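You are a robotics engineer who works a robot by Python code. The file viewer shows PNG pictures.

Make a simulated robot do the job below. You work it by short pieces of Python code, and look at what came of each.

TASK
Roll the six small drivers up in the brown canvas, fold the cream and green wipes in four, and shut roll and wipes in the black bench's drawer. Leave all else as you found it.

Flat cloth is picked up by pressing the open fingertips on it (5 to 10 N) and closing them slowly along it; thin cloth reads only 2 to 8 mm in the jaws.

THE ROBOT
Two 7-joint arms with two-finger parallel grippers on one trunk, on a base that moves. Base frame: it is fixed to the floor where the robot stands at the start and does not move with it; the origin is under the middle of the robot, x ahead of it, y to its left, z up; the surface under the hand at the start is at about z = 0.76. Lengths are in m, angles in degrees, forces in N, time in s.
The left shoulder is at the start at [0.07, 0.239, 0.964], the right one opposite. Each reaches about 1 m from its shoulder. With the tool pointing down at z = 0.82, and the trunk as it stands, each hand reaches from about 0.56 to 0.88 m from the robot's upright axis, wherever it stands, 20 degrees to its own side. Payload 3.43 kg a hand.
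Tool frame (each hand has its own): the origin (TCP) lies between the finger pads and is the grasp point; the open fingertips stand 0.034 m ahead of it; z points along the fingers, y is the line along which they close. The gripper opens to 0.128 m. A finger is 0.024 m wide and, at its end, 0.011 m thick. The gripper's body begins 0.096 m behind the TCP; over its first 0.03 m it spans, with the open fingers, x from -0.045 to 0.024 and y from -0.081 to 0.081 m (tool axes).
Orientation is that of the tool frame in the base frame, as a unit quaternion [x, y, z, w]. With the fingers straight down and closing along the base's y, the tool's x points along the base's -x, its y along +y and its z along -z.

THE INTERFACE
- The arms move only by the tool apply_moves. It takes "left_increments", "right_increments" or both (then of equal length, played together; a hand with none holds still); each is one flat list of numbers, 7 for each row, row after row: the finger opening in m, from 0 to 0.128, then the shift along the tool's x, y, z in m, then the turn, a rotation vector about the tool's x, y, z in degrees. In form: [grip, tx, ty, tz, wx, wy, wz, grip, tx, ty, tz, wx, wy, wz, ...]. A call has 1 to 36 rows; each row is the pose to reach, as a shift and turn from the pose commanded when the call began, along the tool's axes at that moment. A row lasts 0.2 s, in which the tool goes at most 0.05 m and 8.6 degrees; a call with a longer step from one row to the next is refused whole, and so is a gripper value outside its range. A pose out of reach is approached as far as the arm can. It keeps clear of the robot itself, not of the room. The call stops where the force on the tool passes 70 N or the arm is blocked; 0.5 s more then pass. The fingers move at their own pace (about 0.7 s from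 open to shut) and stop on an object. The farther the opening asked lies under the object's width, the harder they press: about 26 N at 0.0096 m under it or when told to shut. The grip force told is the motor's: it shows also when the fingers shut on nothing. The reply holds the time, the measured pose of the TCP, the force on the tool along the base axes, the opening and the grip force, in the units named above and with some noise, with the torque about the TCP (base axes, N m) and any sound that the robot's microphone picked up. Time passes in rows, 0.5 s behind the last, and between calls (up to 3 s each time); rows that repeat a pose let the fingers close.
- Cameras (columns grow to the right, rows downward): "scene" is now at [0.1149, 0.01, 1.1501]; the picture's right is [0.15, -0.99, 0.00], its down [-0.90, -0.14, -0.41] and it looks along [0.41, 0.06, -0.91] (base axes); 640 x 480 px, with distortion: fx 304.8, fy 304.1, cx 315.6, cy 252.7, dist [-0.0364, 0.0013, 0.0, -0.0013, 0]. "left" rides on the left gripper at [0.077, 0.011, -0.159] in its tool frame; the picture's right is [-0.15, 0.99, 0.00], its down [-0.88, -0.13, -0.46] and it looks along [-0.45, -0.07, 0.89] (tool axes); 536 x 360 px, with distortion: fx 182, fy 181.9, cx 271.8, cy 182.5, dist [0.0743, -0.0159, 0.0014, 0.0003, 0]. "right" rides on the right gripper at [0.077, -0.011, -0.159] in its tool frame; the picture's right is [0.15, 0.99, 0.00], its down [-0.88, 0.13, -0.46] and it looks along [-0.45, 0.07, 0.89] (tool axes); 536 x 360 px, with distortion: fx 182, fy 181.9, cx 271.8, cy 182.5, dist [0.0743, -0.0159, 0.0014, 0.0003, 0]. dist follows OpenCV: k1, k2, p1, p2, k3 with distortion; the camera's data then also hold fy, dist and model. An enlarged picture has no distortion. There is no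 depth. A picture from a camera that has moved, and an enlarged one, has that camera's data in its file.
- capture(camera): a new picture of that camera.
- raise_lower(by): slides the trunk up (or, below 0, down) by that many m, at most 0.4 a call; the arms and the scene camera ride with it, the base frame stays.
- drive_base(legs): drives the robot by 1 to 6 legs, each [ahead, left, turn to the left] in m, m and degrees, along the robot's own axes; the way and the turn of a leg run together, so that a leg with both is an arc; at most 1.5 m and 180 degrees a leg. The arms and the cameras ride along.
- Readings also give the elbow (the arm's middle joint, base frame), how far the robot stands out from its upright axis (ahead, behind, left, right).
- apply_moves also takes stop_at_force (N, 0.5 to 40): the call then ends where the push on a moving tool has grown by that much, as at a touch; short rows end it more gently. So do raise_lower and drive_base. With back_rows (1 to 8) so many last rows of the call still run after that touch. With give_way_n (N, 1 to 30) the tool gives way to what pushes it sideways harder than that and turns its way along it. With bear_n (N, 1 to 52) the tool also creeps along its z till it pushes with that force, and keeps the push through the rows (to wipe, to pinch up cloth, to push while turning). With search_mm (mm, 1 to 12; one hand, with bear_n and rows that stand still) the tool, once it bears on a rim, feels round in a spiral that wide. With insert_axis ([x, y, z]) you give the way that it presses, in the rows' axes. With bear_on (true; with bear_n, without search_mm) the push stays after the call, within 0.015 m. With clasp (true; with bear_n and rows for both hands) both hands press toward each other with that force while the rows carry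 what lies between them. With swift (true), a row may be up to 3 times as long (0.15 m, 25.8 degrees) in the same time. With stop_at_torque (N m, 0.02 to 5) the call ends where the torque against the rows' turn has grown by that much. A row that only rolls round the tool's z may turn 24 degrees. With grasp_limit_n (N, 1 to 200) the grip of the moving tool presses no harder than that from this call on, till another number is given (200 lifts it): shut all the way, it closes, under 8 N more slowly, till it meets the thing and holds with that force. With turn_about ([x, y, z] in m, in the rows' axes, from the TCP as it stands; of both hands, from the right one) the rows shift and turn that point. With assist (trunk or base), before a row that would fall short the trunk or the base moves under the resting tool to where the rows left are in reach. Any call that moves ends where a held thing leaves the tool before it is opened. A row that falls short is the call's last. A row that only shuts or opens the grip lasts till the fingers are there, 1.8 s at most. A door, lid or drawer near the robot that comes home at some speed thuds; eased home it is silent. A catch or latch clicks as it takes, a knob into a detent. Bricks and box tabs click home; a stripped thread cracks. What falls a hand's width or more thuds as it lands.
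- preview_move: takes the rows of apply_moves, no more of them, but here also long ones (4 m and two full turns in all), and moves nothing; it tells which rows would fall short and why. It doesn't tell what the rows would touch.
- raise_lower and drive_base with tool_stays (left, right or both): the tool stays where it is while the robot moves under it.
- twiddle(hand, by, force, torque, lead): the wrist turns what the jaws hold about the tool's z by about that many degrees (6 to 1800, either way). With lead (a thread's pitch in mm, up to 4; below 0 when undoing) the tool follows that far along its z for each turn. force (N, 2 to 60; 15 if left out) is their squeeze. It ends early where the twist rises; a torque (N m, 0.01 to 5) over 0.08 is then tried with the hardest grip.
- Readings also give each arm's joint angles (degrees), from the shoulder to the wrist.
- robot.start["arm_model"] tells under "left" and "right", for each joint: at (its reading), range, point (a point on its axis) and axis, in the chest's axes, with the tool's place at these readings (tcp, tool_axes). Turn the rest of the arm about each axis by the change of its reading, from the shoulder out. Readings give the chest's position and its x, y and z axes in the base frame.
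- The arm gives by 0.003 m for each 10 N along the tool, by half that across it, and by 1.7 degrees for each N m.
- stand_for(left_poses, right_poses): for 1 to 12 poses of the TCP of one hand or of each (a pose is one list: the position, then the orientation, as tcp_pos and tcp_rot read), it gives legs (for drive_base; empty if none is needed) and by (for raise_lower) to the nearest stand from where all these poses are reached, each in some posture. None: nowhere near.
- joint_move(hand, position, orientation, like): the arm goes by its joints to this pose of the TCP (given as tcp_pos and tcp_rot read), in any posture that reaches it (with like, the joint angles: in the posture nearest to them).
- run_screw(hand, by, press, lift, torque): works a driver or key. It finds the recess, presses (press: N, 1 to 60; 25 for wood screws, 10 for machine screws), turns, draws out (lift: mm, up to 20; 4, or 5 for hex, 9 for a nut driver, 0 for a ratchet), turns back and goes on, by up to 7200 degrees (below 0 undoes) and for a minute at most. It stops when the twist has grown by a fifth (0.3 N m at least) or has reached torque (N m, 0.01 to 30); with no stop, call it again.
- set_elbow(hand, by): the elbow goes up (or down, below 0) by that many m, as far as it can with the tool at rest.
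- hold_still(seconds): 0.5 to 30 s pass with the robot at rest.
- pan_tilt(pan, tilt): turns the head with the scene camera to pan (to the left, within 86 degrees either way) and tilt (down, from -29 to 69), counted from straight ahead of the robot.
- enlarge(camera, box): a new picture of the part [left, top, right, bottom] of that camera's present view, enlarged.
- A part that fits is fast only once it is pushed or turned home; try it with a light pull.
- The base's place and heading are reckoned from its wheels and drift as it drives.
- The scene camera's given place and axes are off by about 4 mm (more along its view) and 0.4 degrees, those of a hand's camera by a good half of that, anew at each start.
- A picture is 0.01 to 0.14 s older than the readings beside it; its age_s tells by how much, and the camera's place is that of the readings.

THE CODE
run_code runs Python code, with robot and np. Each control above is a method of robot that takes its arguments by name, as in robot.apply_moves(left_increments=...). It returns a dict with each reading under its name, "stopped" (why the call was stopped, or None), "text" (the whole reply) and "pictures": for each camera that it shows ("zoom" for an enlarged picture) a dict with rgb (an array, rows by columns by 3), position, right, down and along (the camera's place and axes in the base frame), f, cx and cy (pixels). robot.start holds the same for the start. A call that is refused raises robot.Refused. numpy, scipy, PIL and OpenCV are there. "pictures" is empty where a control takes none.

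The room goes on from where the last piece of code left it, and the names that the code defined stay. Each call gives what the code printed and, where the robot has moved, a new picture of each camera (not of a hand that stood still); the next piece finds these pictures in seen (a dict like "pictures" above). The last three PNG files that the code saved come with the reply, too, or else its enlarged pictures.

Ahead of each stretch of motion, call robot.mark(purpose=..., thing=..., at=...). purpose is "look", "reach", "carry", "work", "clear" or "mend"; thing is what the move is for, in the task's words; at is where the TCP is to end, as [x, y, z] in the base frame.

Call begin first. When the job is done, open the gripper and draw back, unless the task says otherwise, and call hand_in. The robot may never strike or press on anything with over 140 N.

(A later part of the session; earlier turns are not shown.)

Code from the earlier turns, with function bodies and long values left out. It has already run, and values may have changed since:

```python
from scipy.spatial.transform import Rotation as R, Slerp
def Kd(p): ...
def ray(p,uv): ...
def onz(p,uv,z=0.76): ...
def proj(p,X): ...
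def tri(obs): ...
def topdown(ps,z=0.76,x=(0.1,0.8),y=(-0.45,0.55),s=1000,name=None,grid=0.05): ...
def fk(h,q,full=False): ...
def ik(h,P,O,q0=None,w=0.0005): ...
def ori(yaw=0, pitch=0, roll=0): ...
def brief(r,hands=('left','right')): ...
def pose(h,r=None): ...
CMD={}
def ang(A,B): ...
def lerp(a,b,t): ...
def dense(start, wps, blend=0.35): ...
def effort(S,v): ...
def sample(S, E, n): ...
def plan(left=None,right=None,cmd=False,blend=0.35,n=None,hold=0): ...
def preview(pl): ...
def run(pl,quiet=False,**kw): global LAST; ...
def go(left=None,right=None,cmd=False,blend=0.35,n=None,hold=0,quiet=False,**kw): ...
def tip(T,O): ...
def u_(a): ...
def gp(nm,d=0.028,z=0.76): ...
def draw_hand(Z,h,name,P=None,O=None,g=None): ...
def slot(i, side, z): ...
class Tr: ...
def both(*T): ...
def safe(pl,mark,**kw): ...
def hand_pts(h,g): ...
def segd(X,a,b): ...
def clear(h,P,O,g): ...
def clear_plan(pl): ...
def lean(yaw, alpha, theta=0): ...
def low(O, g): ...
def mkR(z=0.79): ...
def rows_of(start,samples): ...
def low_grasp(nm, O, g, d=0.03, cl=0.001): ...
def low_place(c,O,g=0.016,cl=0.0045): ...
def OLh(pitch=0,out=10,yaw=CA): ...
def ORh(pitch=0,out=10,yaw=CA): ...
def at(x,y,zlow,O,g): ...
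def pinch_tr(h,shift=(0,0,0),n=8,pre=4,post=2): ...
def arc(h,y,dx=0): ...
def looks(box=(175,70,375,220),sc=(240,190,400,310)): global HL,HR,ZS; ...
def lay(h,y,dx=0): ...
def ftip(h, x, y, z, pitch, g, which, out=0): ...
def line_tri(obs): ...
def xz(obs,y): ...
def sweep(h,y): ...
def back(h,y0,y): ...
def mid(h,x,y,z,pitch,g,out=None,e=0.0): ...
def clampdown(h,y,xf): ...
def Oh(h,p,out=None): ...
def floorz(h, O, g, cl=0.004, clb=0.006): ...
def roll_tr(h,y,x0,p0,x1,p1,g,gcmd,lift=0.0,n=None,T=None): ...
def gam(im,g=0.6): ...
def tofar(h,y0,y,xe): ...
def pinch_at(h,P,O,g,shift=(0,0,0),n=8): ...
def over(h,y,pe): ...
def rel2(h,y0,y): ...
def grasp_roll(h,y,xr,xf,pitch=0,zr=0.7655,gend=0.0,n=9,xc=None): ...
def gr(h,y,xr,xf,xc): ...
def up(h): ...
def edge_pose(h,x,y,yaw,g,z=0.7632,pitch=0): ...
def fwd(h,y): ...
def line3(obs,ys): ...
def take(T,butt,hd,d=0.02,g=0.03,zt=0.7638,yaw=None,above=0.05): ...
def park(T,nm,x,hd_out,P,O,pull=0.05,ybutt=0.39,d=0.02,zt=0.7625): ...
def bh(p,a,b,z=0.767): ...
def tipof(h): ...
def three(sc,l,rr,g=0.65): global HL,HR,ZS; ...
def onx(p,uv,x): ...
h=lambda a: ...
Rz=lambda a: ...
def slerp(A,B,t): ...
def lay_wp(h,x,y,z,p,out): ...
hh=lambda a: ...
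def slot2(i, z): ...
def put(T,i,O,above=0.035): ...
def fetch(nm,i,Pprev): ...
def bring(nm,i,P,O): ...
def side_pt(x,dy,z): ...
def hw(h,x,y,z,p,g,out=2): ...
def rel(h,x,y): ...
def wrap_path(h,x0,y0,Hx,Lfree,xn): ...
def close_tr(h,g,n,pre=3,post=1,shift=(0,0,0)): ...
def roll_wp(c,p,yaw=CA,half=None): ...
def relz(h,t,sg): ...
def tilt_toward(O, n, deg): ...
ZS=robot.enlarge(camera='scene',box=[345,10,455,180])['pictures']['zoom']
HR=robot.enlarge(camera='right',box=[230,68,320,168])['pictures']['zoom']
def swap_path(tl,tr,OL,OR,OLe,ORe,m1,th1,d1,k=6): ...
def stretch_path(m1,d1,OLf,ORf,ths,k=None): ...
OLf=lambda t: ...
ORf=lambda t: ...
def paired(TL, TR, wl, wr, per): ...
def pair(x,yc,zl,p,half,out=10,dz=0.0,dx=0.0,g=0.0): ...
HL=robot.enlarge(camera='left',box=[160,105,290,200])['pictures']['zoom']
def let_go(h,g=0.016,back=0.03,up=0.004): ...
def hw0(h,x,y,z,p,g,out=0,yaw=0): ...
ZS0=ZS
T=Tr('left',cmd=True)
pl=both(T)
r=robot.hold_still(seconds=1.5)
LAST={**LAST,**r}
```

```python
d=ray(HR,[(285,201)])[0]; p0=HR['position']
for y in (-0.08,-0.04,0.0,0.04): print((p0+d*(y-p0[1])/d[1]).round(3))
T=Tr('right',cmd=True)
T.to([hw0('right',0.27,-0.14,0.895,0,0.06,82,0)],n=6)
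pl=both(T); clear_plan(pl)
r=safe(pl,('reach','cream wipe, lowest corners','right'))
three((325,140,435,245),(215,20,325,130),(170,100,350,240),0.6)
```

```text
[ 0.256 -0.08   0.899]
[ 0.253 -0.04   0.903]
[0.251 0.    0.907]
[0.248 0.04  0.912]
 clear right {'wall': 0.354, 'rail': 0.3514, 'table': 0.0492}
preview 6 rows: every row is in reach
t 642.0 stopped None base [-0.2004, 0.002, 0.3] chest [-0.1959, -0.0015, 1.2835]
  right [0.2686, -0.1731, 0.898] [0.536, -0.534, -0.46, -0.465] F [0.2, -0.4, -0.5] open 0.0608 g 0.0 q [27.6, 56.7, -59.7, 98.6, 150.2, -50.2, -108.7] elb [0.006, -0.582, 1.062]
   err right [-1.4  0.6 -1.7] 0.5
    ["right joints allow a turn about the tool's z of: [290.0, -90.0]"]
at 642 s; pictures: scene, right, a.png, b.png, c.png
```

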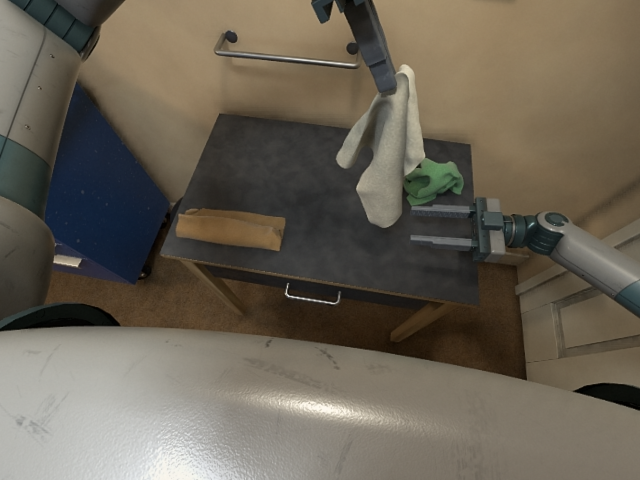

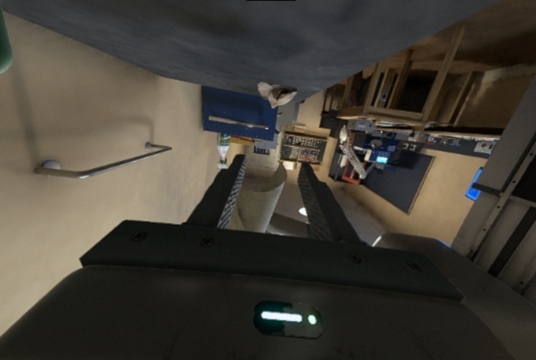

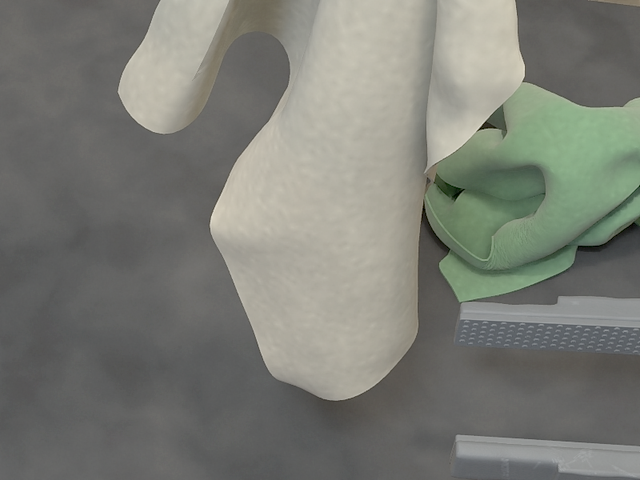

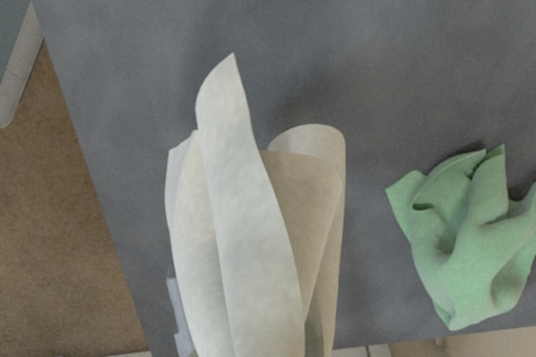

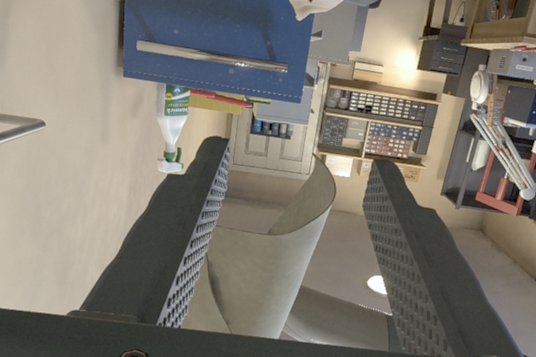

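```python
def epi(p1,uv1,p2,poly):
    # point on the ray of p1/uv1 whose picture in p2 lies on the polyline; returns all crossings
    d=ray(p1,[uv1])[0]; ts=np.linspace(0.1,0.9,1601); X=p1['position']+ts[:,None]*d; U=proj(p2,X)
    poly=np.array(poly,float); Q=np.concatenate([np.linspace(poly[i],poly[i+1],40) for i in range(len(poly)-1)])
    D=np.linalg.norm(U[:,None]-Q[None],axis=2).min(1); out=[]
    for i in range(1,len(D)-1):
        if D[i]<=D[i-1] and D[i]<D[i+1] and D[i]<4: 
            if not out or np.linalg.norm(out[-1]-X[i])>0.004: out.append(X[i])
    return [x.round(4) for x in out] or ('none',D.min().round(1))
for s in [(272,376),(211,222),(335,400),(417,335)]:
    print(s,tri([(ZS,s),(HR,(314,152))]))
hem=[(211,222),(240,290),(272,376),(300,388),(335,400),(360,394),(395,365),(417,335),(420,280)]
for uv in [(314,152),(328,170),(336,190),(330,208),(305,226),(275,234),(240,230),(217,225),(305,185),(290,205)]:
    print(uv,epi(HR,uv,ZS,hem))
```

```text
(272, 376) (array([ 0.2563, -0.0551,  0.9021]), array([0.0016, 0.0016]))
(211, 222) (array([ 0.2784, -0.0137,  0.9304]), array([0.0341, 0.0341]))
(335, 400) (array([ 0.2564, -0.0872,  0.894 ]), array([0.0016, 0.0016]))
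(417, 335) (array([ 0.2746, -0.1206,  0.8976]), array([0.0168, 0.0168]))
(314, 152) [array([ 0.2585, -0.0948,  0.8933]), array([ 0.2562, -0.0689,  0.8985])]
(328, 170) [array([ 0.2482, -0.0854,  0.9041])]
(336, 190) [array([ 0.2414, -0.0835,  0.9155])]
(330, 208) [array([ 0.2446, -0.0953,  0.9229]), array([ 0.2382, -0.0509,  0.9372])]
(305, 226) [array([ 0.2578, -0.1081,  0.9307]), array([ 0.2511, -0.0381,  0.9568])]
(275, 234) [array([ 0.2732, -0.1147,  0.935 ]), array([ 0.2704, -0.0237,  0.9714])]
(240, 230) [array([ 0.2914, -0.1149,  0.9353])]
(217, 225) ('none', np.float64(4.4))
(305, 185) [array([ 0.2611, -0.1046,  0.9093]), array([ 0.2565, -0.0474,  0.9251])]
(290, 205) [array([ 0.2677, -0.1118,  0.9191]), array([ 0.2636, -0.0377,  0.9433])]
at 642 s; pictures: none, as the robot has not moved
```

```python
print('A',tri([(HL,(233,52)),(ZS,(119,92))]), tri([(HL,(233,52)),(ZS,(165,133))]))
lob=[(158,0),(140,45),(119,92),(135,122),(165,133),(195,120),(215,80),(235,45),(260,33),(285,60),(285,105),(245,160),(211,222)]
for uv in [(233,52),(200,90),(196,125),(168,150),(262,150),(310,125),(345,140),(335,160)]:
    print(uv,epi(HL,uv,ZS,lob+hem[1:]))
three((330,50,450,240),(215,20,325,200),(190,130,330,240),0.6)
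```

```text
A (array([0.3057, 0.0326, 1.0281]), array([0.0008, 0.0008])) (array([0.3069, 0.0173, 1.0009]), array([0.0071, 0.0071]))
(233, 52) ('none', np.float64(4.0))
(200, 90) [array([0.2918, 0.0303, 1.0482]), array([0.2902, 0.0237, 1.0305])]
(196, 125) [array([0.2894, 0.0263, 1.0662]), array([0.2859, 0.0119, 1.0312])]
(168, 150) [array([0.2792, 0.0254, 1.0793]), array([0.2741, 0.0105, 1.0453])]
(262, 150) [array([ 0.3114, -0.0041,  1.0263]), array([ 0.3109, -0.0238,  0.9836]), array([ 0.3087, -0.1058,  0.8056])]
(310, 125) [array([ 0.3342, -0.0059,  1.0069]), array([ 0.3372, -0.0271,  0.9584]), array([ 0.3507, -0.123 ,  0.7394])]
(345, 140) [array([ 0.3492, -0.012 ,  1.0126]), array([ 0.3549, -0.0358,  0.9616]), array([ 0.3815, -0.1467,  0.7236])]
(335, 160) [array([ 0.3431, -0.0141,  1.0246]), array([ 0.3477, -0.0374,  0.9773]), array([ 0.3687, -0.1454,  0.7578])]
at 642 s; pictures: a.png, b.png, c.png
```

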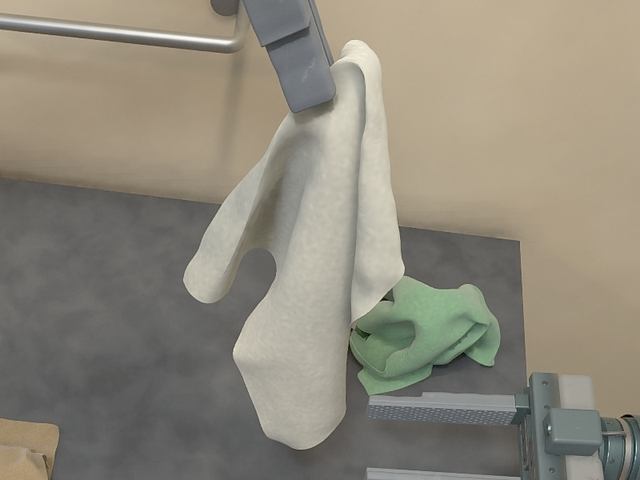

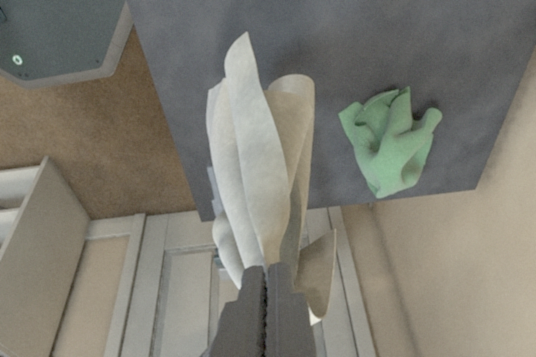

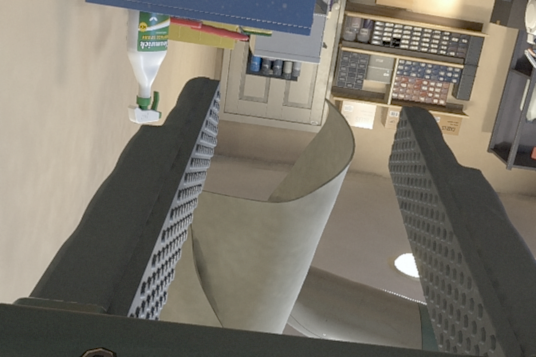

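```python
def spin(O,a): return O@R.from_euler('z',a,degrees=True).as_matrix()
P0,O0=CMD['left']; tp0=P0+0.034*O0[:,2]; print(tp0)
T=Tr('left',cmd=True)
wp=[(tip(tp0+np.array([0,0.02*a/80,0]),spin(O0,a)),spin(O0,a),0.0) for a in (40,80)]
T.to(wp,n=12)
print((wp[-1][1]).round(2))
pl=both(T); clear_plan(pl)
r=safe(pl,('mend','cream wipe','left'))
r=robot.hold_still(seconds=1.5); LAST={**LAST,**r}
three((310,50,460,250),(180,20,360,200),(170,100,350,240),0.6)
```

```text
[ 0.3  -0.03  1.19]
[[ 0.98  0.17 -0.  ]
 [ 0.15 -0.85 -0.5 ]
 [-0.09  0.49 -0.87]]
 clear left {'wall': 0.2764, 'rail': 0.3541, 'table': 0.4219}
preview 12 rows: every row is in reach
t 644.9 stopped None base [-0.2004, 0.002, 0.3] chest [-0.196, -0.0015, 1.2835]
  left [0.3023, 0.0062, 1.2165] [0.963, 0.087, -0.027, 0.254] F [-1.4, 0.1, -1.9] open 0.0019 g 26.1 q [81.2, 26.3, -54.2, 116.1, 97.9, -92.3, -80.4] elb [0.262, 0.407, 1.242]
   err left [ 2.3 -0.8 -2.9] 0.8
    ["left joints allow a turn about the tool's z of: [90.0, -260.0]"]
at 647 s; pictures: scene, left, a.png, b.png, c.png
```

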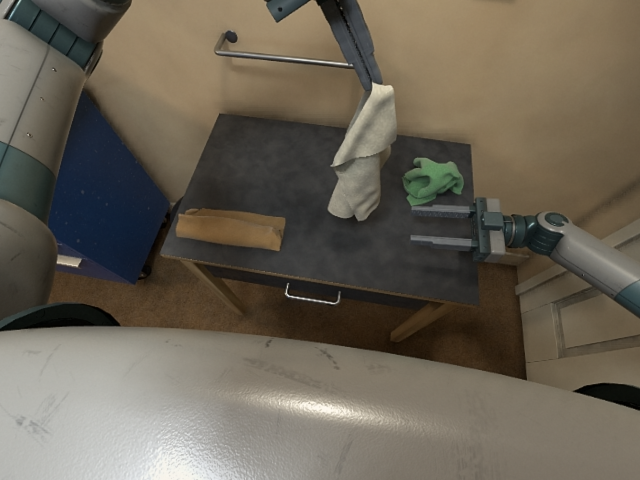

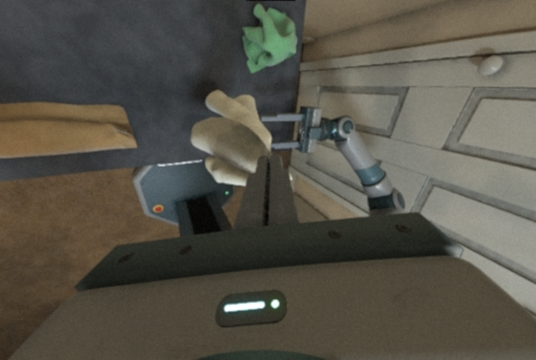

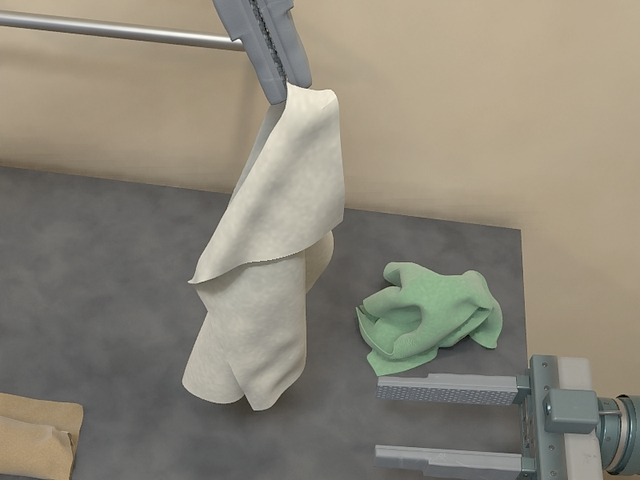

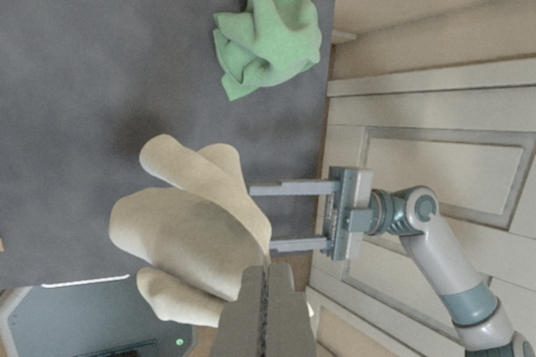

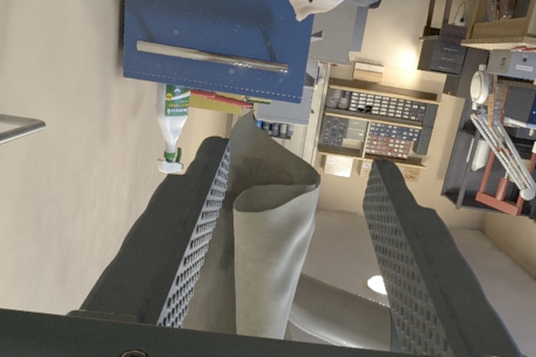

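```python
HRw=HR
three((320,165,400,230),None,(230,120,310,190),0.55)
d=ray(HRw,[(252,110)])[0]; p0=HRw['position']
for y in (-0.08,-0.06,-0.04,-0.02,0.0,0.02,0.04,0.06):
    X=(p0+d*(y-p0[1])/d[1]); print(X.round(3),proj(ZS,X[None]).round(0), np.linalg.norm(X-tipof('left')).round(3))
```

```text
[ 0.295 -0.08   0.878] [[469. 370.]] 0.317
[ 0.296 -0.06   0.881] [[406. 354.]] 0.31
[ 0.297 -0.04   0.883] [[343. 337.]] 0.305
[ 0.298 -0.02   0.886] [[280. 321.]] 0.301
[0.299 0.    0.888] [[217. 305.]] 0.299
[0.3   0.02  0.891] [[153. 289.]] 0.297
[0.301 0.04  0.894] [[ 90. 272.]] 0.297
[0.302 0.06  0.896] [[ 26. 256.]] 0.299
at 647 s; pictures: a.png, c.png
```

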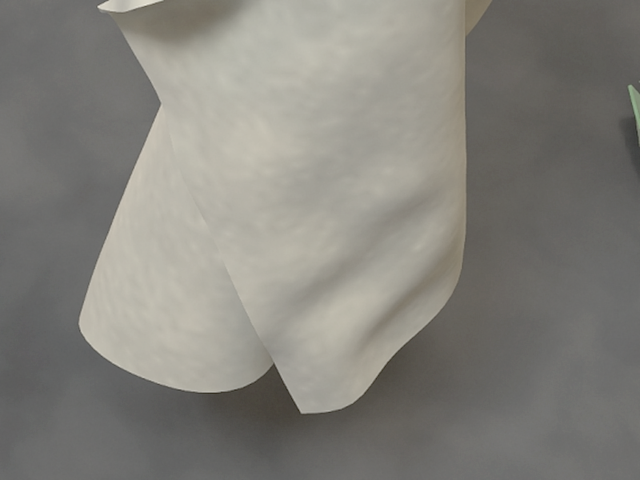

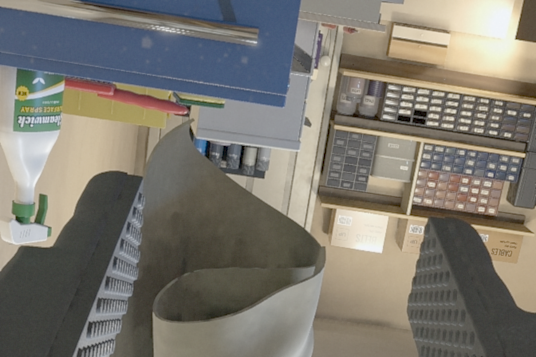

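```python
T=Tr('left',cmd=True)
wp=[(tip(np.array(p),spin(O0,a)),spin(O0,a),0.0) for p,a in (((0.285,-0.02,1.19),120),((0.27,-0.03,1.19),160))]
T.to(wp,n=12)
pl=both(T); clear_plan(pl)
r=safe(pl,('mend','cream wipe','left'))
r=robot.hold_still(seconds=1.5); LAST={**LAST,**r}
three((320,140,430,245),(170,60,350,240),(200,100,320,210),0.55)
```

```text
clear left {'wall': 0.2778, 'rail': 0.3566, 'table': 0.4219}
preview 12 rows: every row is in reach
t 650.0 stopped None base [-0.2004, 0.002, 0.3] chest [-0.196, -0.0015, 1.2835]
  left [0.2725, -0.0137, 1.2157] [0.793, -0.553, 0.141, 0.212] F [-1.1, 0.7, -0.3] open 0.0019 g 25.8 q [79.3, 22.4, -51.7, 120.1, 96.0, -95.0, -153.9] elb [0.271, 0.381, 1.229]
   err left [ 2.5 -0.7 -3.7] 0.9
    ["left joints allow a turn about the tool's z of: [10.0, -330.0]"]
at 652 s; pictures: scene, left, a.png, b.png, c.png
```

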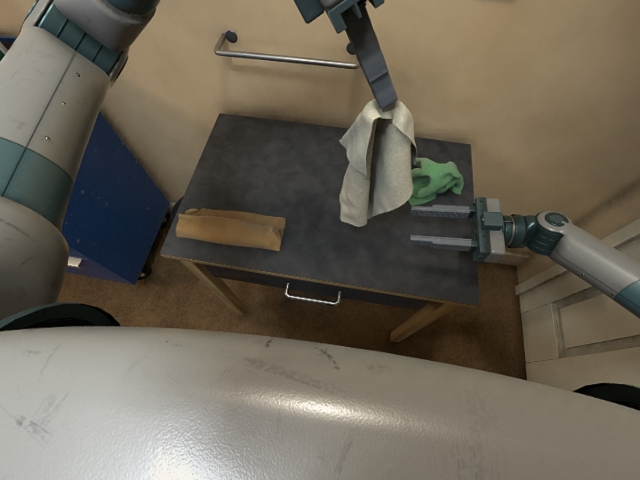

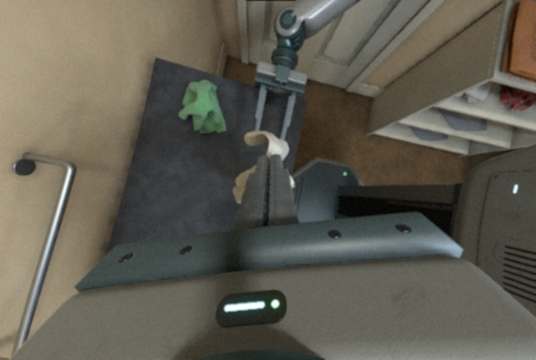

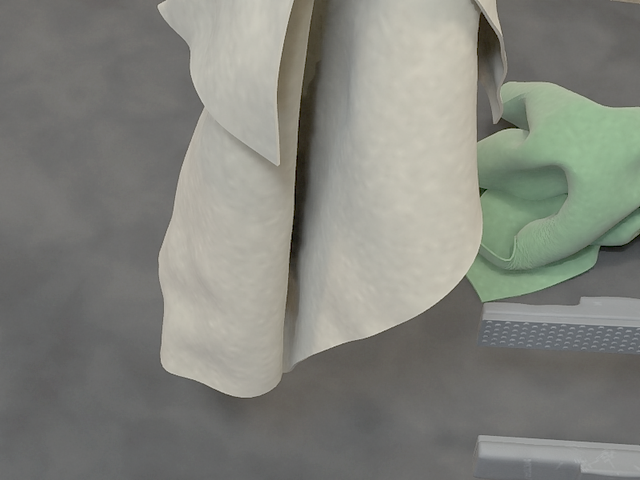

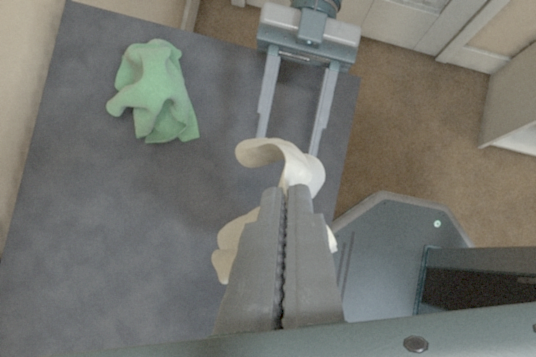

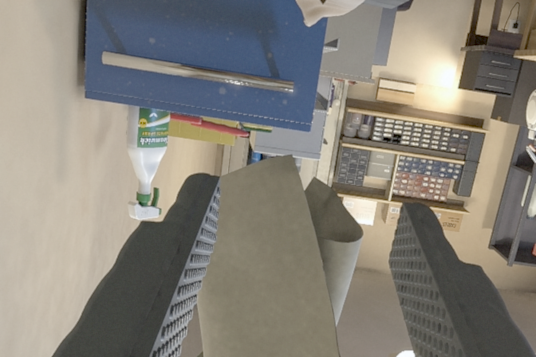

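```python
hemR=[(283,375),(300,360),(335,345),(375,335),(420,312),(460,283),(480,250),(481,200)]
hemL=[(160,260),(161,330),(162,362),(168,373),(200,383),(240,397),(265,392),(282,378)]
for uv in [(293,155),(270,158),(245,166),(222,175),(305,190),(318,250),(314,178),(335,192),(362,232),(345,243),(320,238)]:
    print(uv,'R',epi(HR,uv,ZS,hemR),'L',epi(HR,uv,ZS,hemL))
d=ray(HR,[(293,155)])[0]; p0=HR['position']
for y in (-0.08,-0.06,-0.04,-0.02,0.0,0.02):
    X=(p0+d*(y-p0[1])/d[1]); print(X.round(3),proj(ZS,X[None]).round(0), np.linalg.norm(X-tipof('left')).round(3))
d=ray(HR,[(314,178)])[0]
for y in (-0.06,-0.04,-0.02,0.0,0.02,0.04):
    X=(p0+d*(y-p0[1])/d[1]); print(X.round(3),proj(ZS,X[None]).round(0), np.linalg.norm(X-tipof('left')).round(3))
three((335,190,395,235),None,(240,135,300,185),0.5)
```

```text
(293, 155) R [array([ 0.2742, -0.0561,  0.885 ])] L [array([0.2729, 0.0097, 0.8945])]
(270, 158) R [array([ 0.2846, -0.0694,  0.886 ])] L [array([0.286 , 0.0121, 0.8987])]
(245, 166) R [array([ 0.2942, -0.0898,  0.8877])] L [array([0.3001, 0.0145, 0.9059])]
(222, 175) R [array([ 0.3021, -0.1036,  0.8903])] L ('none', np.float64(12.5))
(305, 190) R [array([ 0.266 , -0.0556,  0.9009])] L [array([0.2628, 0.01  , 0.914 ])]
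(318, 250) R [array([ 0.2554, -0.0606,  0.9286])] L [array([0.2491, 0.0109, 0.9502])]
(314, 178) R [array([ 0.2623, -0.0507,  0.8954])] L [array([ 0.2623, -0.0502,  0.8955]), array([0.2587, 0.0088, 0.9059])]
(335, 192) R ('none', np.float64(14.0)) L [array([ 0.2504, -0.0447,  0.9019]), array([0.2454, 0.0047, 0.9115])]
(362, 232) R ('none', np.float64(25.9)) L [array([ 0.2309, -0.031 ,  0.924 ]), array([ 0.2301, -0.0262,  0.9252])]
(345, 243) R [array([ 0.241 , -0.0471,  0.9269])] L [array([ 0.2409, -0.0466,  0.927 ]), array([0.2337, 0.0083, 0.9425])]
(320, 238) R [array([ 0.255 , -0.0561,  0.9236])] L [array([0.2491, 0.0106, 0.9423])]
[ 0.275 -0.08   0.882] [[341. 375.]] 0.309
[ 0.274 -0.06   0.884] [[301. 367.]] 0.303
[ 0.274 -0.04   0.887] [[261. 359.]] 0.299
[ 0.274 -0.02   0.89 ] [[221. 351.]] 0.296
[0.273 0.    0.893] [[181. 344.]] 0.295
[0.273 0.02  0.896] [[141. 336.]] 0.295
[ 0.263 -0.06   0.894] [[302. 378.]] 0.294
[ 0.262 -0.04   0.897] [[262. 370.]] 0.289
[ 0.26  -0.02   0.901] [[221. 363.]] 0.286
[0.259 0.    0.904] [[180. 356.]] 0.284
[0.258 0.02  0.908] [[138. 349.]] 0.283
[0.257 0.04  0.911] [[ 96. 341.]] 0.284
at 652 s; pictures: a.png, c.png
```

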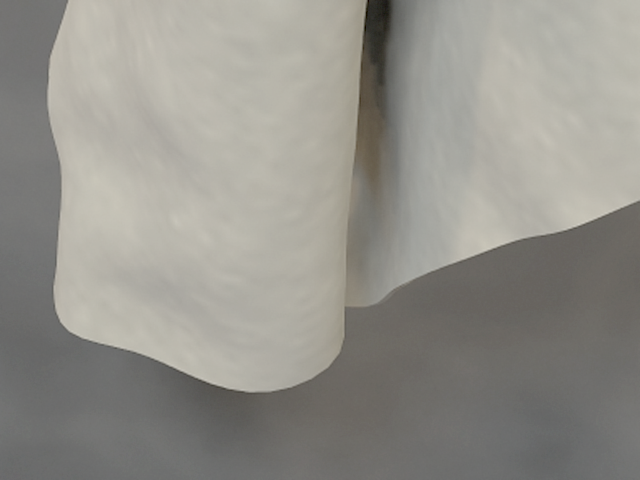

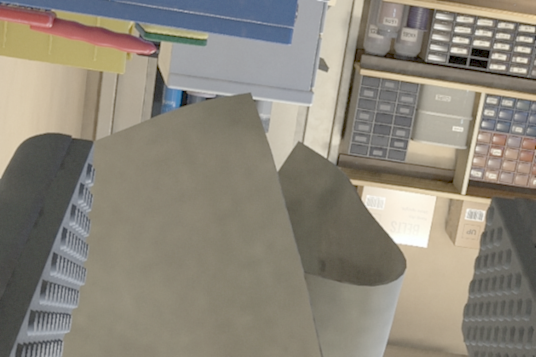

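```python
P1,O1=CMD['left']; tp1=P1+0.034*O1[:,2]
TL=Tr('left',cmd=True)
wp=[]
for t in (0.33,0.66,1.0):
    O=Rz(90*t)@O1; wp.append((tip(tp1+t*np.array([0.09,0.0,0.03]),O),O,0.0))
TL.to(wp,n=14)
TR=Tr('right',cmd=True)
TR.to([hw0('right',0.255,-0.13,0.905,0,0.05,85,-30),hw0('right',0.265,-0.085,0.915,0,0.04,88,-60)],n=14)
pl=both(TL,TR); clear_plan(pl)
r=safe(pl,('reach','cream wipe, lowest corner','right'))
if r:
    r=robot.hold_still(seconds=1.5); LAST={**LAST,**r}
    three((290,90,430,230),(170,60,350,240),(200,100,320,210),0.55)
```

```text
clear left {'wall': 0.319, 'rail': 0.3338, 'table': 0.4237}
 clear right {'wall': 0.3608, 'rail': 0.3528, 'table': 0.0472}
 hand-hand 0.3
preview 14 rows: every row is in reach
t 655.3 stopped None base [-0.2005, 0.002, 0.3] chest [-0.1972, -0.0012, 1.2826]
  left [0.3463, -0.0308, 1.245] [0.952, 0.169, 0.253, 0.038] F [-1.4, 1.0, -0.6] open 0.0019 g 25.9 q [109.7, 12.6, -83.7, 113.6, 82.7, -98.1, -60.2] elb [0.268, 0.302, 1.43]
  right [0.2343, -0.1004, 0.9138] [-0.186, 0.695, 0.176, 0.672] F [-3.7, 1.0, -1.0] open 0.0397 g 0.2 q [-17.5, 32.2, -34.5, 129.7, 130.2, 17.8, -116.6] elb [-0.215, -0.452, 0.92]
   err left [ 3.3 -0.8 -4.4] 0.8
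   err right [-1.3  1.6 -2.4] 0.5
    ["left joints allow a turn about the tool's z of: [110.0, -230.0]", "right joints allow a turn about the tool's z of: [320.0, -80.0]"]
at 657 s; pictures: scene, right, left, a.png, b.png, c.png
```

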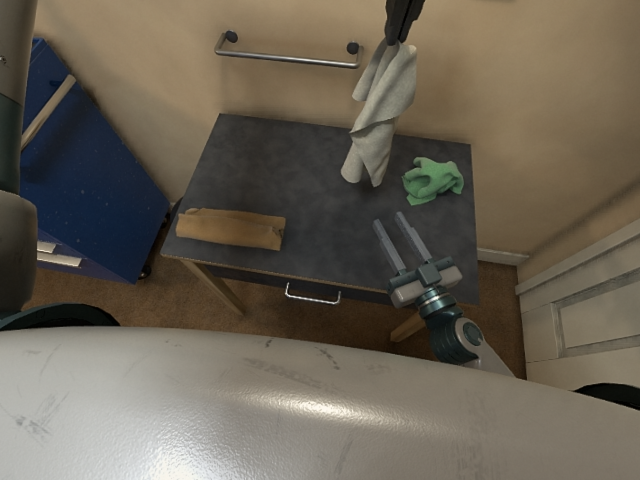

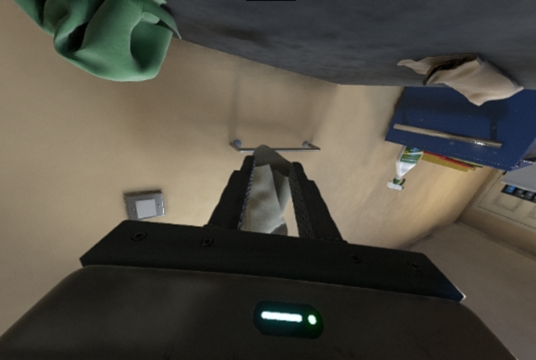

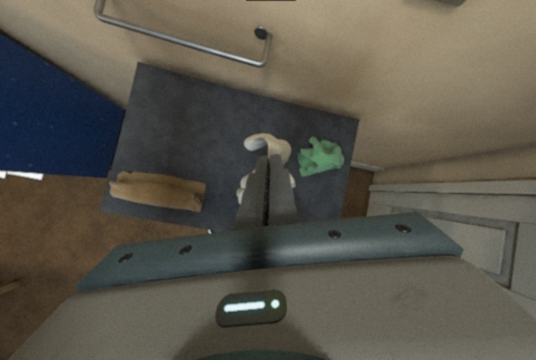

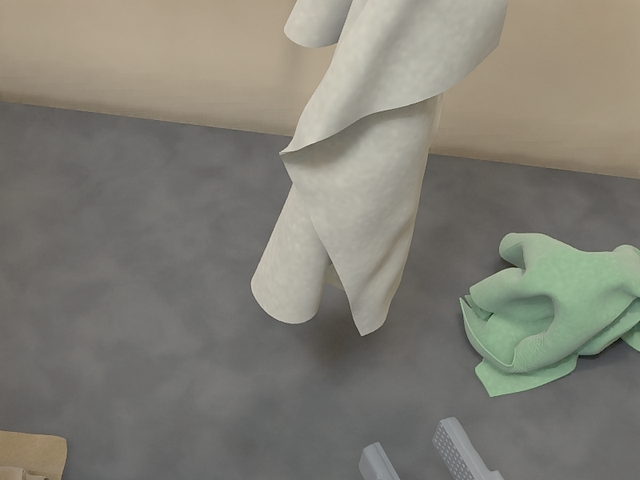

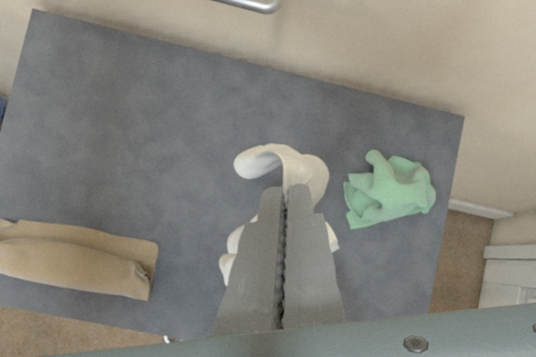

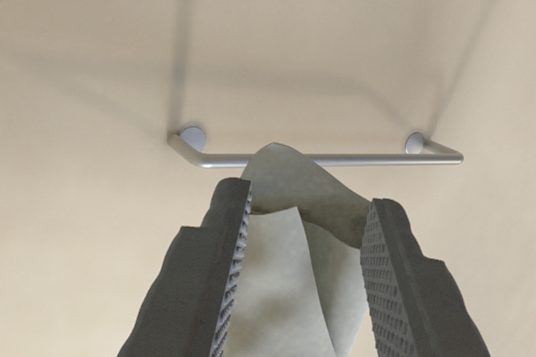

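```python
C,e=tri([(ZS,(361,335)),(HR,(297,207))]); print(C,e)
e_up=[(361,335),(350,305),(335,268),(315,228),(296,187)]
e_h=[(361,335),(372,333),(382,324),(388,305),(400,283),(412,245)]
for uv in [(303,230),(311,265),(320,305),(330,340)]: print('up',uv,epi(HR,uv,ZS,e_up))
for uv in [(285,209),(270,212),(252,215)]: print('h',uv,epi(HR,uv,ZS,e_h))
far=[(251,283),(258,303),(275,318),(300,323),(315,315),(322,290),(328,283),(340,288)]
for uv in [(275,143),(300,152),(330,172),(368,200),(250,160)]: print('far',uv,epi(HR,uv,ZS,far))
three((345,150,405,195),None,(235,135,305,205),0.5)
```

```text
[ 0.3238 -0.0502  0.9351] [0.0005 0.0005]
up (303, 230) [array([ 0.3167, -0.0488,  0.9437]), array([ 0.3335, -0.0379,  0.9515]), array([ 0.337 , -0.0356,  0.9531]), array([ 0.3405, -0.0333,  0.9548]), array([ 0.344 , -0.031 ,  0.9564]), array([ 0.3475, -0.0287,  0.958 ]), array([ 0.3507, -0.0267,  0.9595]), array([ 0.3608, -0.02  ,  0.9642]), array([ 0.3659, -0.0167,  0.9666]), array([ 0.3709, -0.0134,  0.9689]), array([ 0.3744, -0.0111,  0.9706]), array([ 0.3779, -0.0088,  0.9722]), array([ 0.3818, -0.0063,  0.974 ]), array([ 0.3854, -0.004 ,  0.9757]), array([ 0.3893, -0.0014,  0.9775]), array([0.3928, 0.0009, 0.9791]), array([0.3963, 0.0032, 0.9808])]
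up (311, 265) [array([ 0.3067, -0.0479,  0.9571]), array([ 0.3228, -0.0368,  0.966 ]), array([ 0.3265, -0.0342,  0.9681]), array([ 0.3306, -0.0314,  0.9704]), array([ 0.3344, -0.0288,  0.9725]), array([ 0.3385, -0.0259,  0.9747]), array([ 0.3434, -0.0226,  0.9774]), array([ 0.3475, -0.0197,  0.9797]), array([ 0.3512, -0.0172,  0.9818]), array([ 0.3554, -0.0143,  0.9841]), array([ 0.3591, -0.0117,  0.9861]), array([ 0.3632, -0.0089,  0.9884]), array([ 0.367 , -0.0063,  0.9905]), array([ 0.3711, -0.0035,  0.9928]), array([ 0.3752, -0.0006,  0.9951]), array([0.3789, 0.002 , 0.9971])]
up (320, 305) [array([ 0.2996, -0.0438,  0.9752]), array([ 0.3113, -0.0352,  0.9829]), array([ 0.3156, -0.032 ,  0.9858]), array([ 0.3202, -0.0286,  0.9888]), array([ 0.3245, -0.0255,  0.9917]), array([ 0.328 , -0.0229,  0.994 ]), array([ 0.3309, -0.0208,  0.9959]), array([ 0.3337, -0.0187,  0.9978]), array([ 0.338 , -0.0156,  1.0006]), array([ 0.3451, -0.0103,  1.0053]), array([ 0.3479, -0.0082,  1.0072])]
up (330, 340) [array([ 0.2853, -0.0451,  0.9855]), array([ 0.2987, -0.0345,  0.9959]), array([ 0.3038, -0.0305,  0.9997]), array([ 0.3088, -0.0266,  1.0036]), array([ 0.3142, -0.0223,  1.0078]), array([ 0.3172, -0.02  ,  1.0101]), array([ 0.3202, -0.0176,  1.0124]), array([ 0.3229, -0.0155,  1.0145]), array([ 0.326 , -0.0131,  1.0168]), array([ 0.329 , -0.0107,  1.0192]), array([ 0.3324, -0.0081,  1.0217]), array([ 0.3354, -0.0057,  1.0241]), array([ 0.3384, -0.0033,  1.0264]), array([0.3431, 0.0004, 1.03  ])]
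h (285, 209) [array([ 0.3252, -0.0551,  0.9362])]
h (270, 212) [array([ 0.3291, -0.0606,  0.939 ])]
h (252, 215) [array([ 0.3397, -0.0642,  0.9445])]
far (275, 143) [array([ 0.3746, -0.0375,  0.9187])]
far (300, 152) [array([ 0.3687, -0.0248,  0.9218])]
far (330, 172) [array([ 0.3435, -0.0208,  0.9247])]
far (368, 200) [array([ 0.3284, -0.0049,  0.9348])]
far (250, 160) ('none', np.float64(26.9))
at 657 s; pictures: a.png, c.png
```

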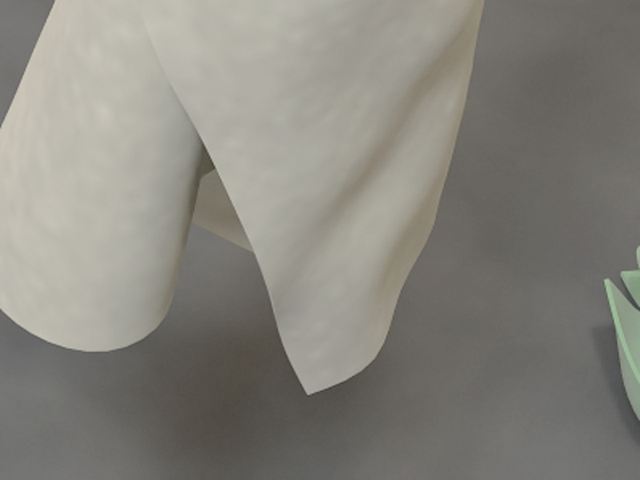

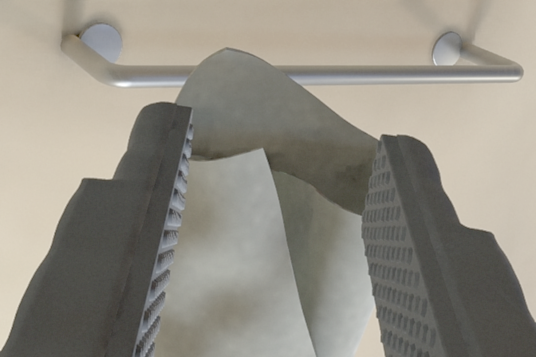

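```python
TR=Tr('right',cmd=True)
TR.to([hw0('right',0.305,-0.061,0.945,0,0.036,92,-86),hw0('right',0.349,-0.058,0.947,0,0.036,92,-86)+(0.4,)],n=9)
pl=both(TR); clear_plan(pl)
r=safe(pl,('reach','cream wipe, corner','right'))
print(tipof('right'))
three((345,150,405,195),None,(225,120,315,205),0.5)
```

```text
clear right {'wall': 0.3406, 'rail': 0.2754, 'table': 0.049}
preview 9 rows: every row is in reach
t 660.5 stopped None base [-0.2004, 0.002, 0.3] chest [-0.1972, -0.0003, 1.2833]
  right [0.313, -0.0596, 0.944] [-0.026, 0.691, 0.023, 0.722] F [-5.2, 3.1, -1.0] open 0.0367 g 0.0 q [-13.9, 3.4, -32.4, 121.8, 112.4, 30.6, -122.7] elb [-0.206, -0.248, 0.861]
   err right [-2.1  0.8 -1.8] 0.6
    ["right joints allow a turn about the tool's z of: [40.0, -70.0]"]
[ 0.3469 -0.0572  0.9455]
at 661 s; pictures: scene, right, a.png, c.png
```

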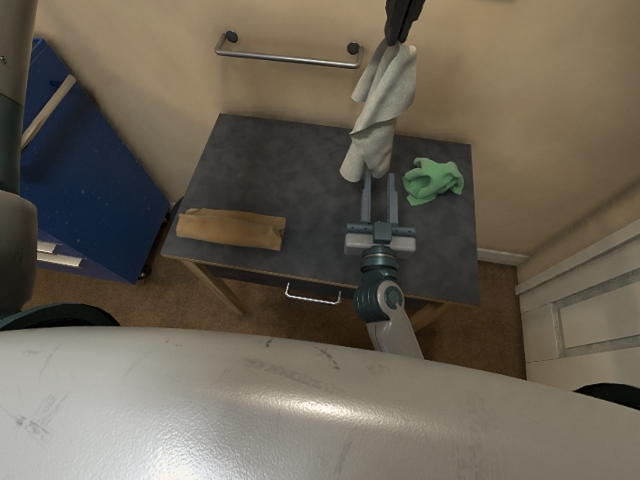

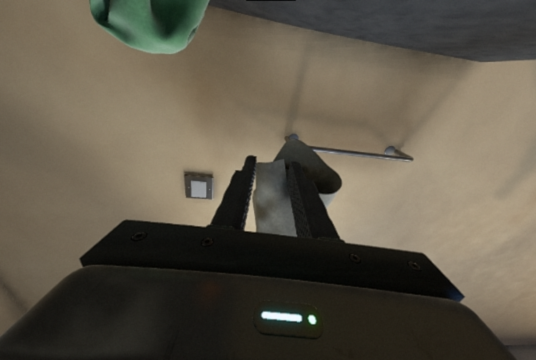

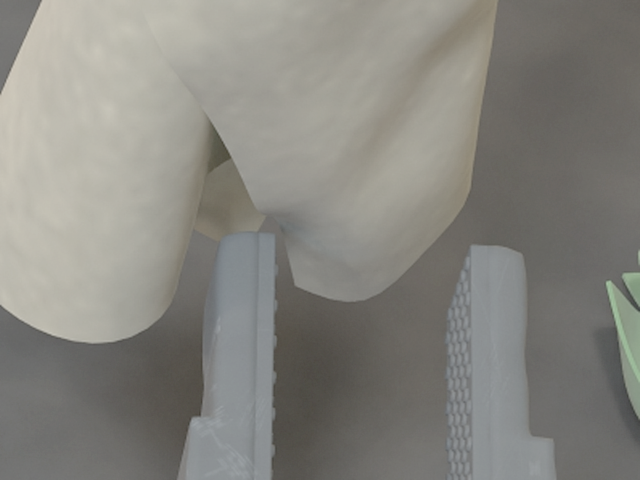

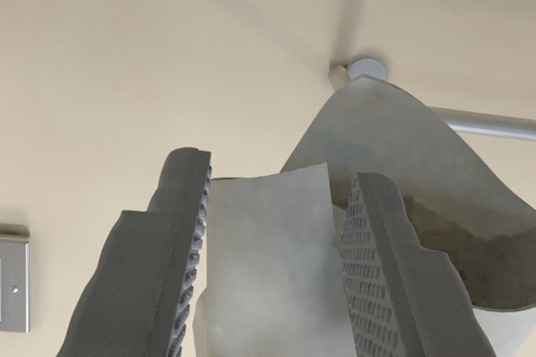

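```python
P2,O2=CMD['left']; tp2=P2+0.034*O2[:,2]
TL=Tr('left',cmd=True); wp=[]
for a,d in ((22,(0.004,0.002,0)),(45,(-0.004,0.008,0)),(45,(-0.026,0.011,0))):
    O=Rz(a)@O2; wp.append((tip(tp2+np.array(d),O),O,0.0,0.5))
TL.to(wp,n=13).wait(4)
pl=both(TL)
r=safe(pl,('reach','cream wipe, corner','left'))
three((345,150,405,195),None,(225,120,315,205),0.5)
```

```text
preview 17 rows: every row is in reach
t 664.8 stopped None base [-0.2004, 0.002, 0.3] chest [-0.1973, -0.0008, 1.2829]
  left [0.3245, -0.0324, 1.2454] [0.816, 0.518, 0.249, -0.062] F [-0.4, 0.9, -0.9] open 0.0022 g 26.3 q [124.0, 0.9, -100.5, 101.1, 103.1, -98.5, -21.5] elb [0.228, 0.215, 1.518]
   err left [ 2.5 -1.4 -4. ] 0.8
    ["left joints allow a turn about the tool's z of: [150.0, -210.0]"]
at 665 s; pictures: scene, left, a.png, c.png
```

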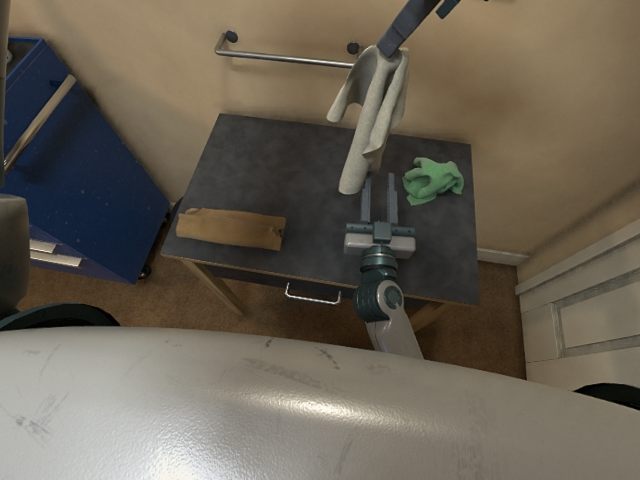

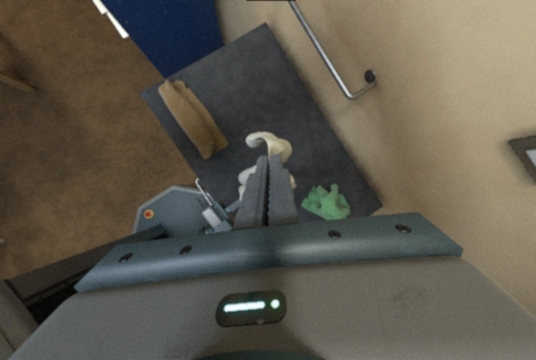

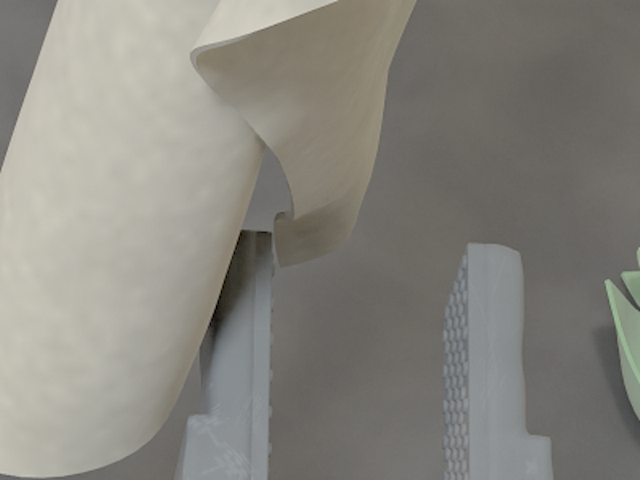

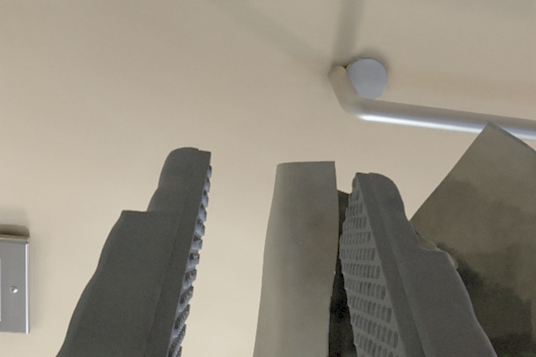

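```python
TR=Tr('right',cmd=True)
TR.to([hw0('right',0.275,-0.078,0.94,0,0.04,92,-78)],n=5).wait(8)
pl=both(TR)
r=safe(pl,('mend','cream wipe, corner','right'))
print(tipof('right'))
three((330,145,410,205),None,(215,120,315,210),0.5)
```

```text
preview 13 rows: every row is in reach
t 668.9 stopped None base [-0.2005, 0.002, 0.3] chest [-0.1977, -0.0011, 1.2838]
  right [0.2401, -0.0838, 0.9362] [-0.072, 0.688, 0.073, 0.718] F [-4.2, 2.8, -1.0] open 0.0397 g 0.0 q [-23.9, 12.0, -30.9, 128.9, 111.4, 22.7, -117.0] elb [-0.276, -0.312, 0.887]
   err right [-1.7  1.3 -2.6] 0.5
    ["right joints allow a turn about the tool's z of: [340.0, -70.0]"]
[ 0.2734 -0.0769  0.9376]
at 669 s; pictures: scene, right, a.png, c.png
```

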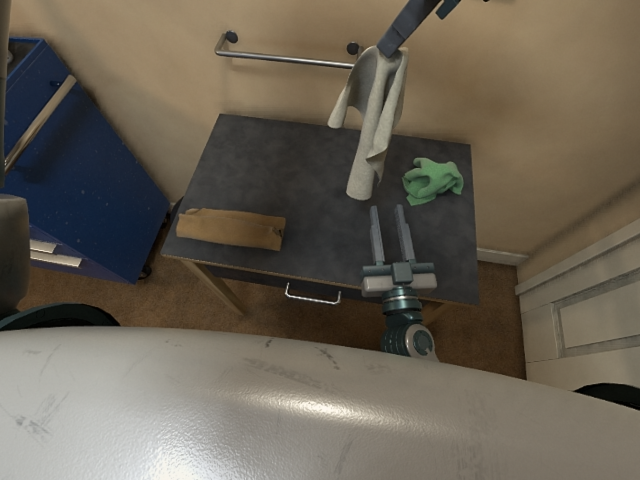

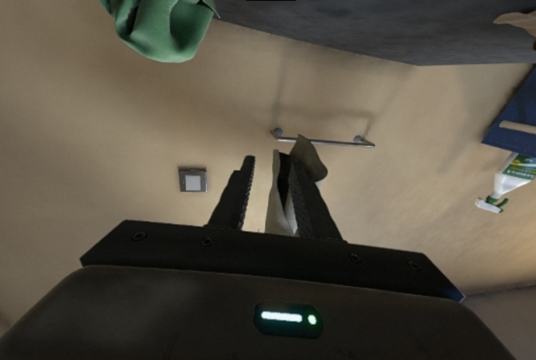

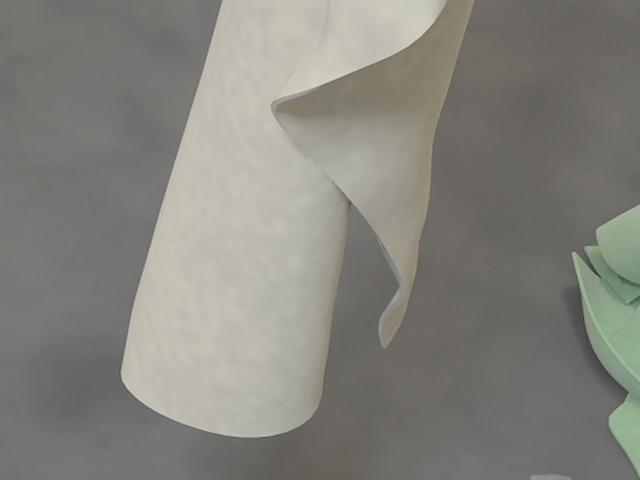

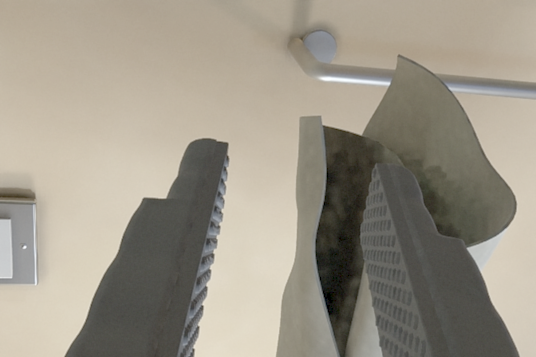

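```python
r=robot.hold_still(seconds=1.0); LAST={**LAST,**r}
three((330,145,410,205),None,(215,120,315,210),0.5)
print(tri([(ZS,(385,347)),(HR,(320,116))]))
lob=[(121,372),(135,398),(180,422),(240,437),(290,432),(318,412),(325,380),(335,290),(350,205)]
for uv in [(517,205),(505,228),(470,245),(400,56),(450,90),(490,160)]: print(uv,epi(HR,uv,ZS,lob))
ed=[(385,347),(380,322),(400,290),(378,240),(350,203),(310,160),(273,105)]
for uv in [(325,150),(323,200),(316,250),(325,300)]: print('edge',uv,epi(HR,uv,ZS,ed))
sl=[(385,347),(405,315),(415,270),(430,200),(435,130)]
for uv in [(301,117),(297,200),(285,290)]: print('flank',uv,epi(HR,uv,ZS,sl))
```

```text
(array([ 0.3226, -0.0603,  0.9353]), array([0.0024, 0.0024]))
(517, 205) ('none', np.float64(5.6))
(505, 228) [array([ 0.2818, -0.    ,  0.9542])]
(470, 245) [array([ 0.2747, -0.0151,  0.9571])]
(400, 56) [array([ 0.3104, -0.0386,  0.9084])]
(450, 90) [array([ 0.3028, -0.0221,  0.9157])]
(490, 160) [array([ 0.2929, -0.0064,  0.9349])]
edge (325, 150) [array([ 0.3527, -0.0445,  0.9596])]
edge (323, 200) [array([ 0.3361, -0.0467,  0.9739])]
edge (316, 250) [array([ 0.3027, -0.0567,  0.9772]), array([ 0.3172, -0.0519,  0.9857])]
edge (325, 300) [array([ 0.2846, -0.0561,  0.986 ]), array([ 0.2901, -0.0541,  0.9898]), array([ 0.3067, -0.0481,  1.0012])]
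flank (301, 117) [array([ 0.3259, -0.0637,  0.9369])]
flank (297, 200) [array([ 0.314 , -0.0634,  0.9634])]
flank (285, 290) [array([ 0.3172, -0.0612,  1.004 ])]
at 671 s; pictures: scene, a.png, c.png
```

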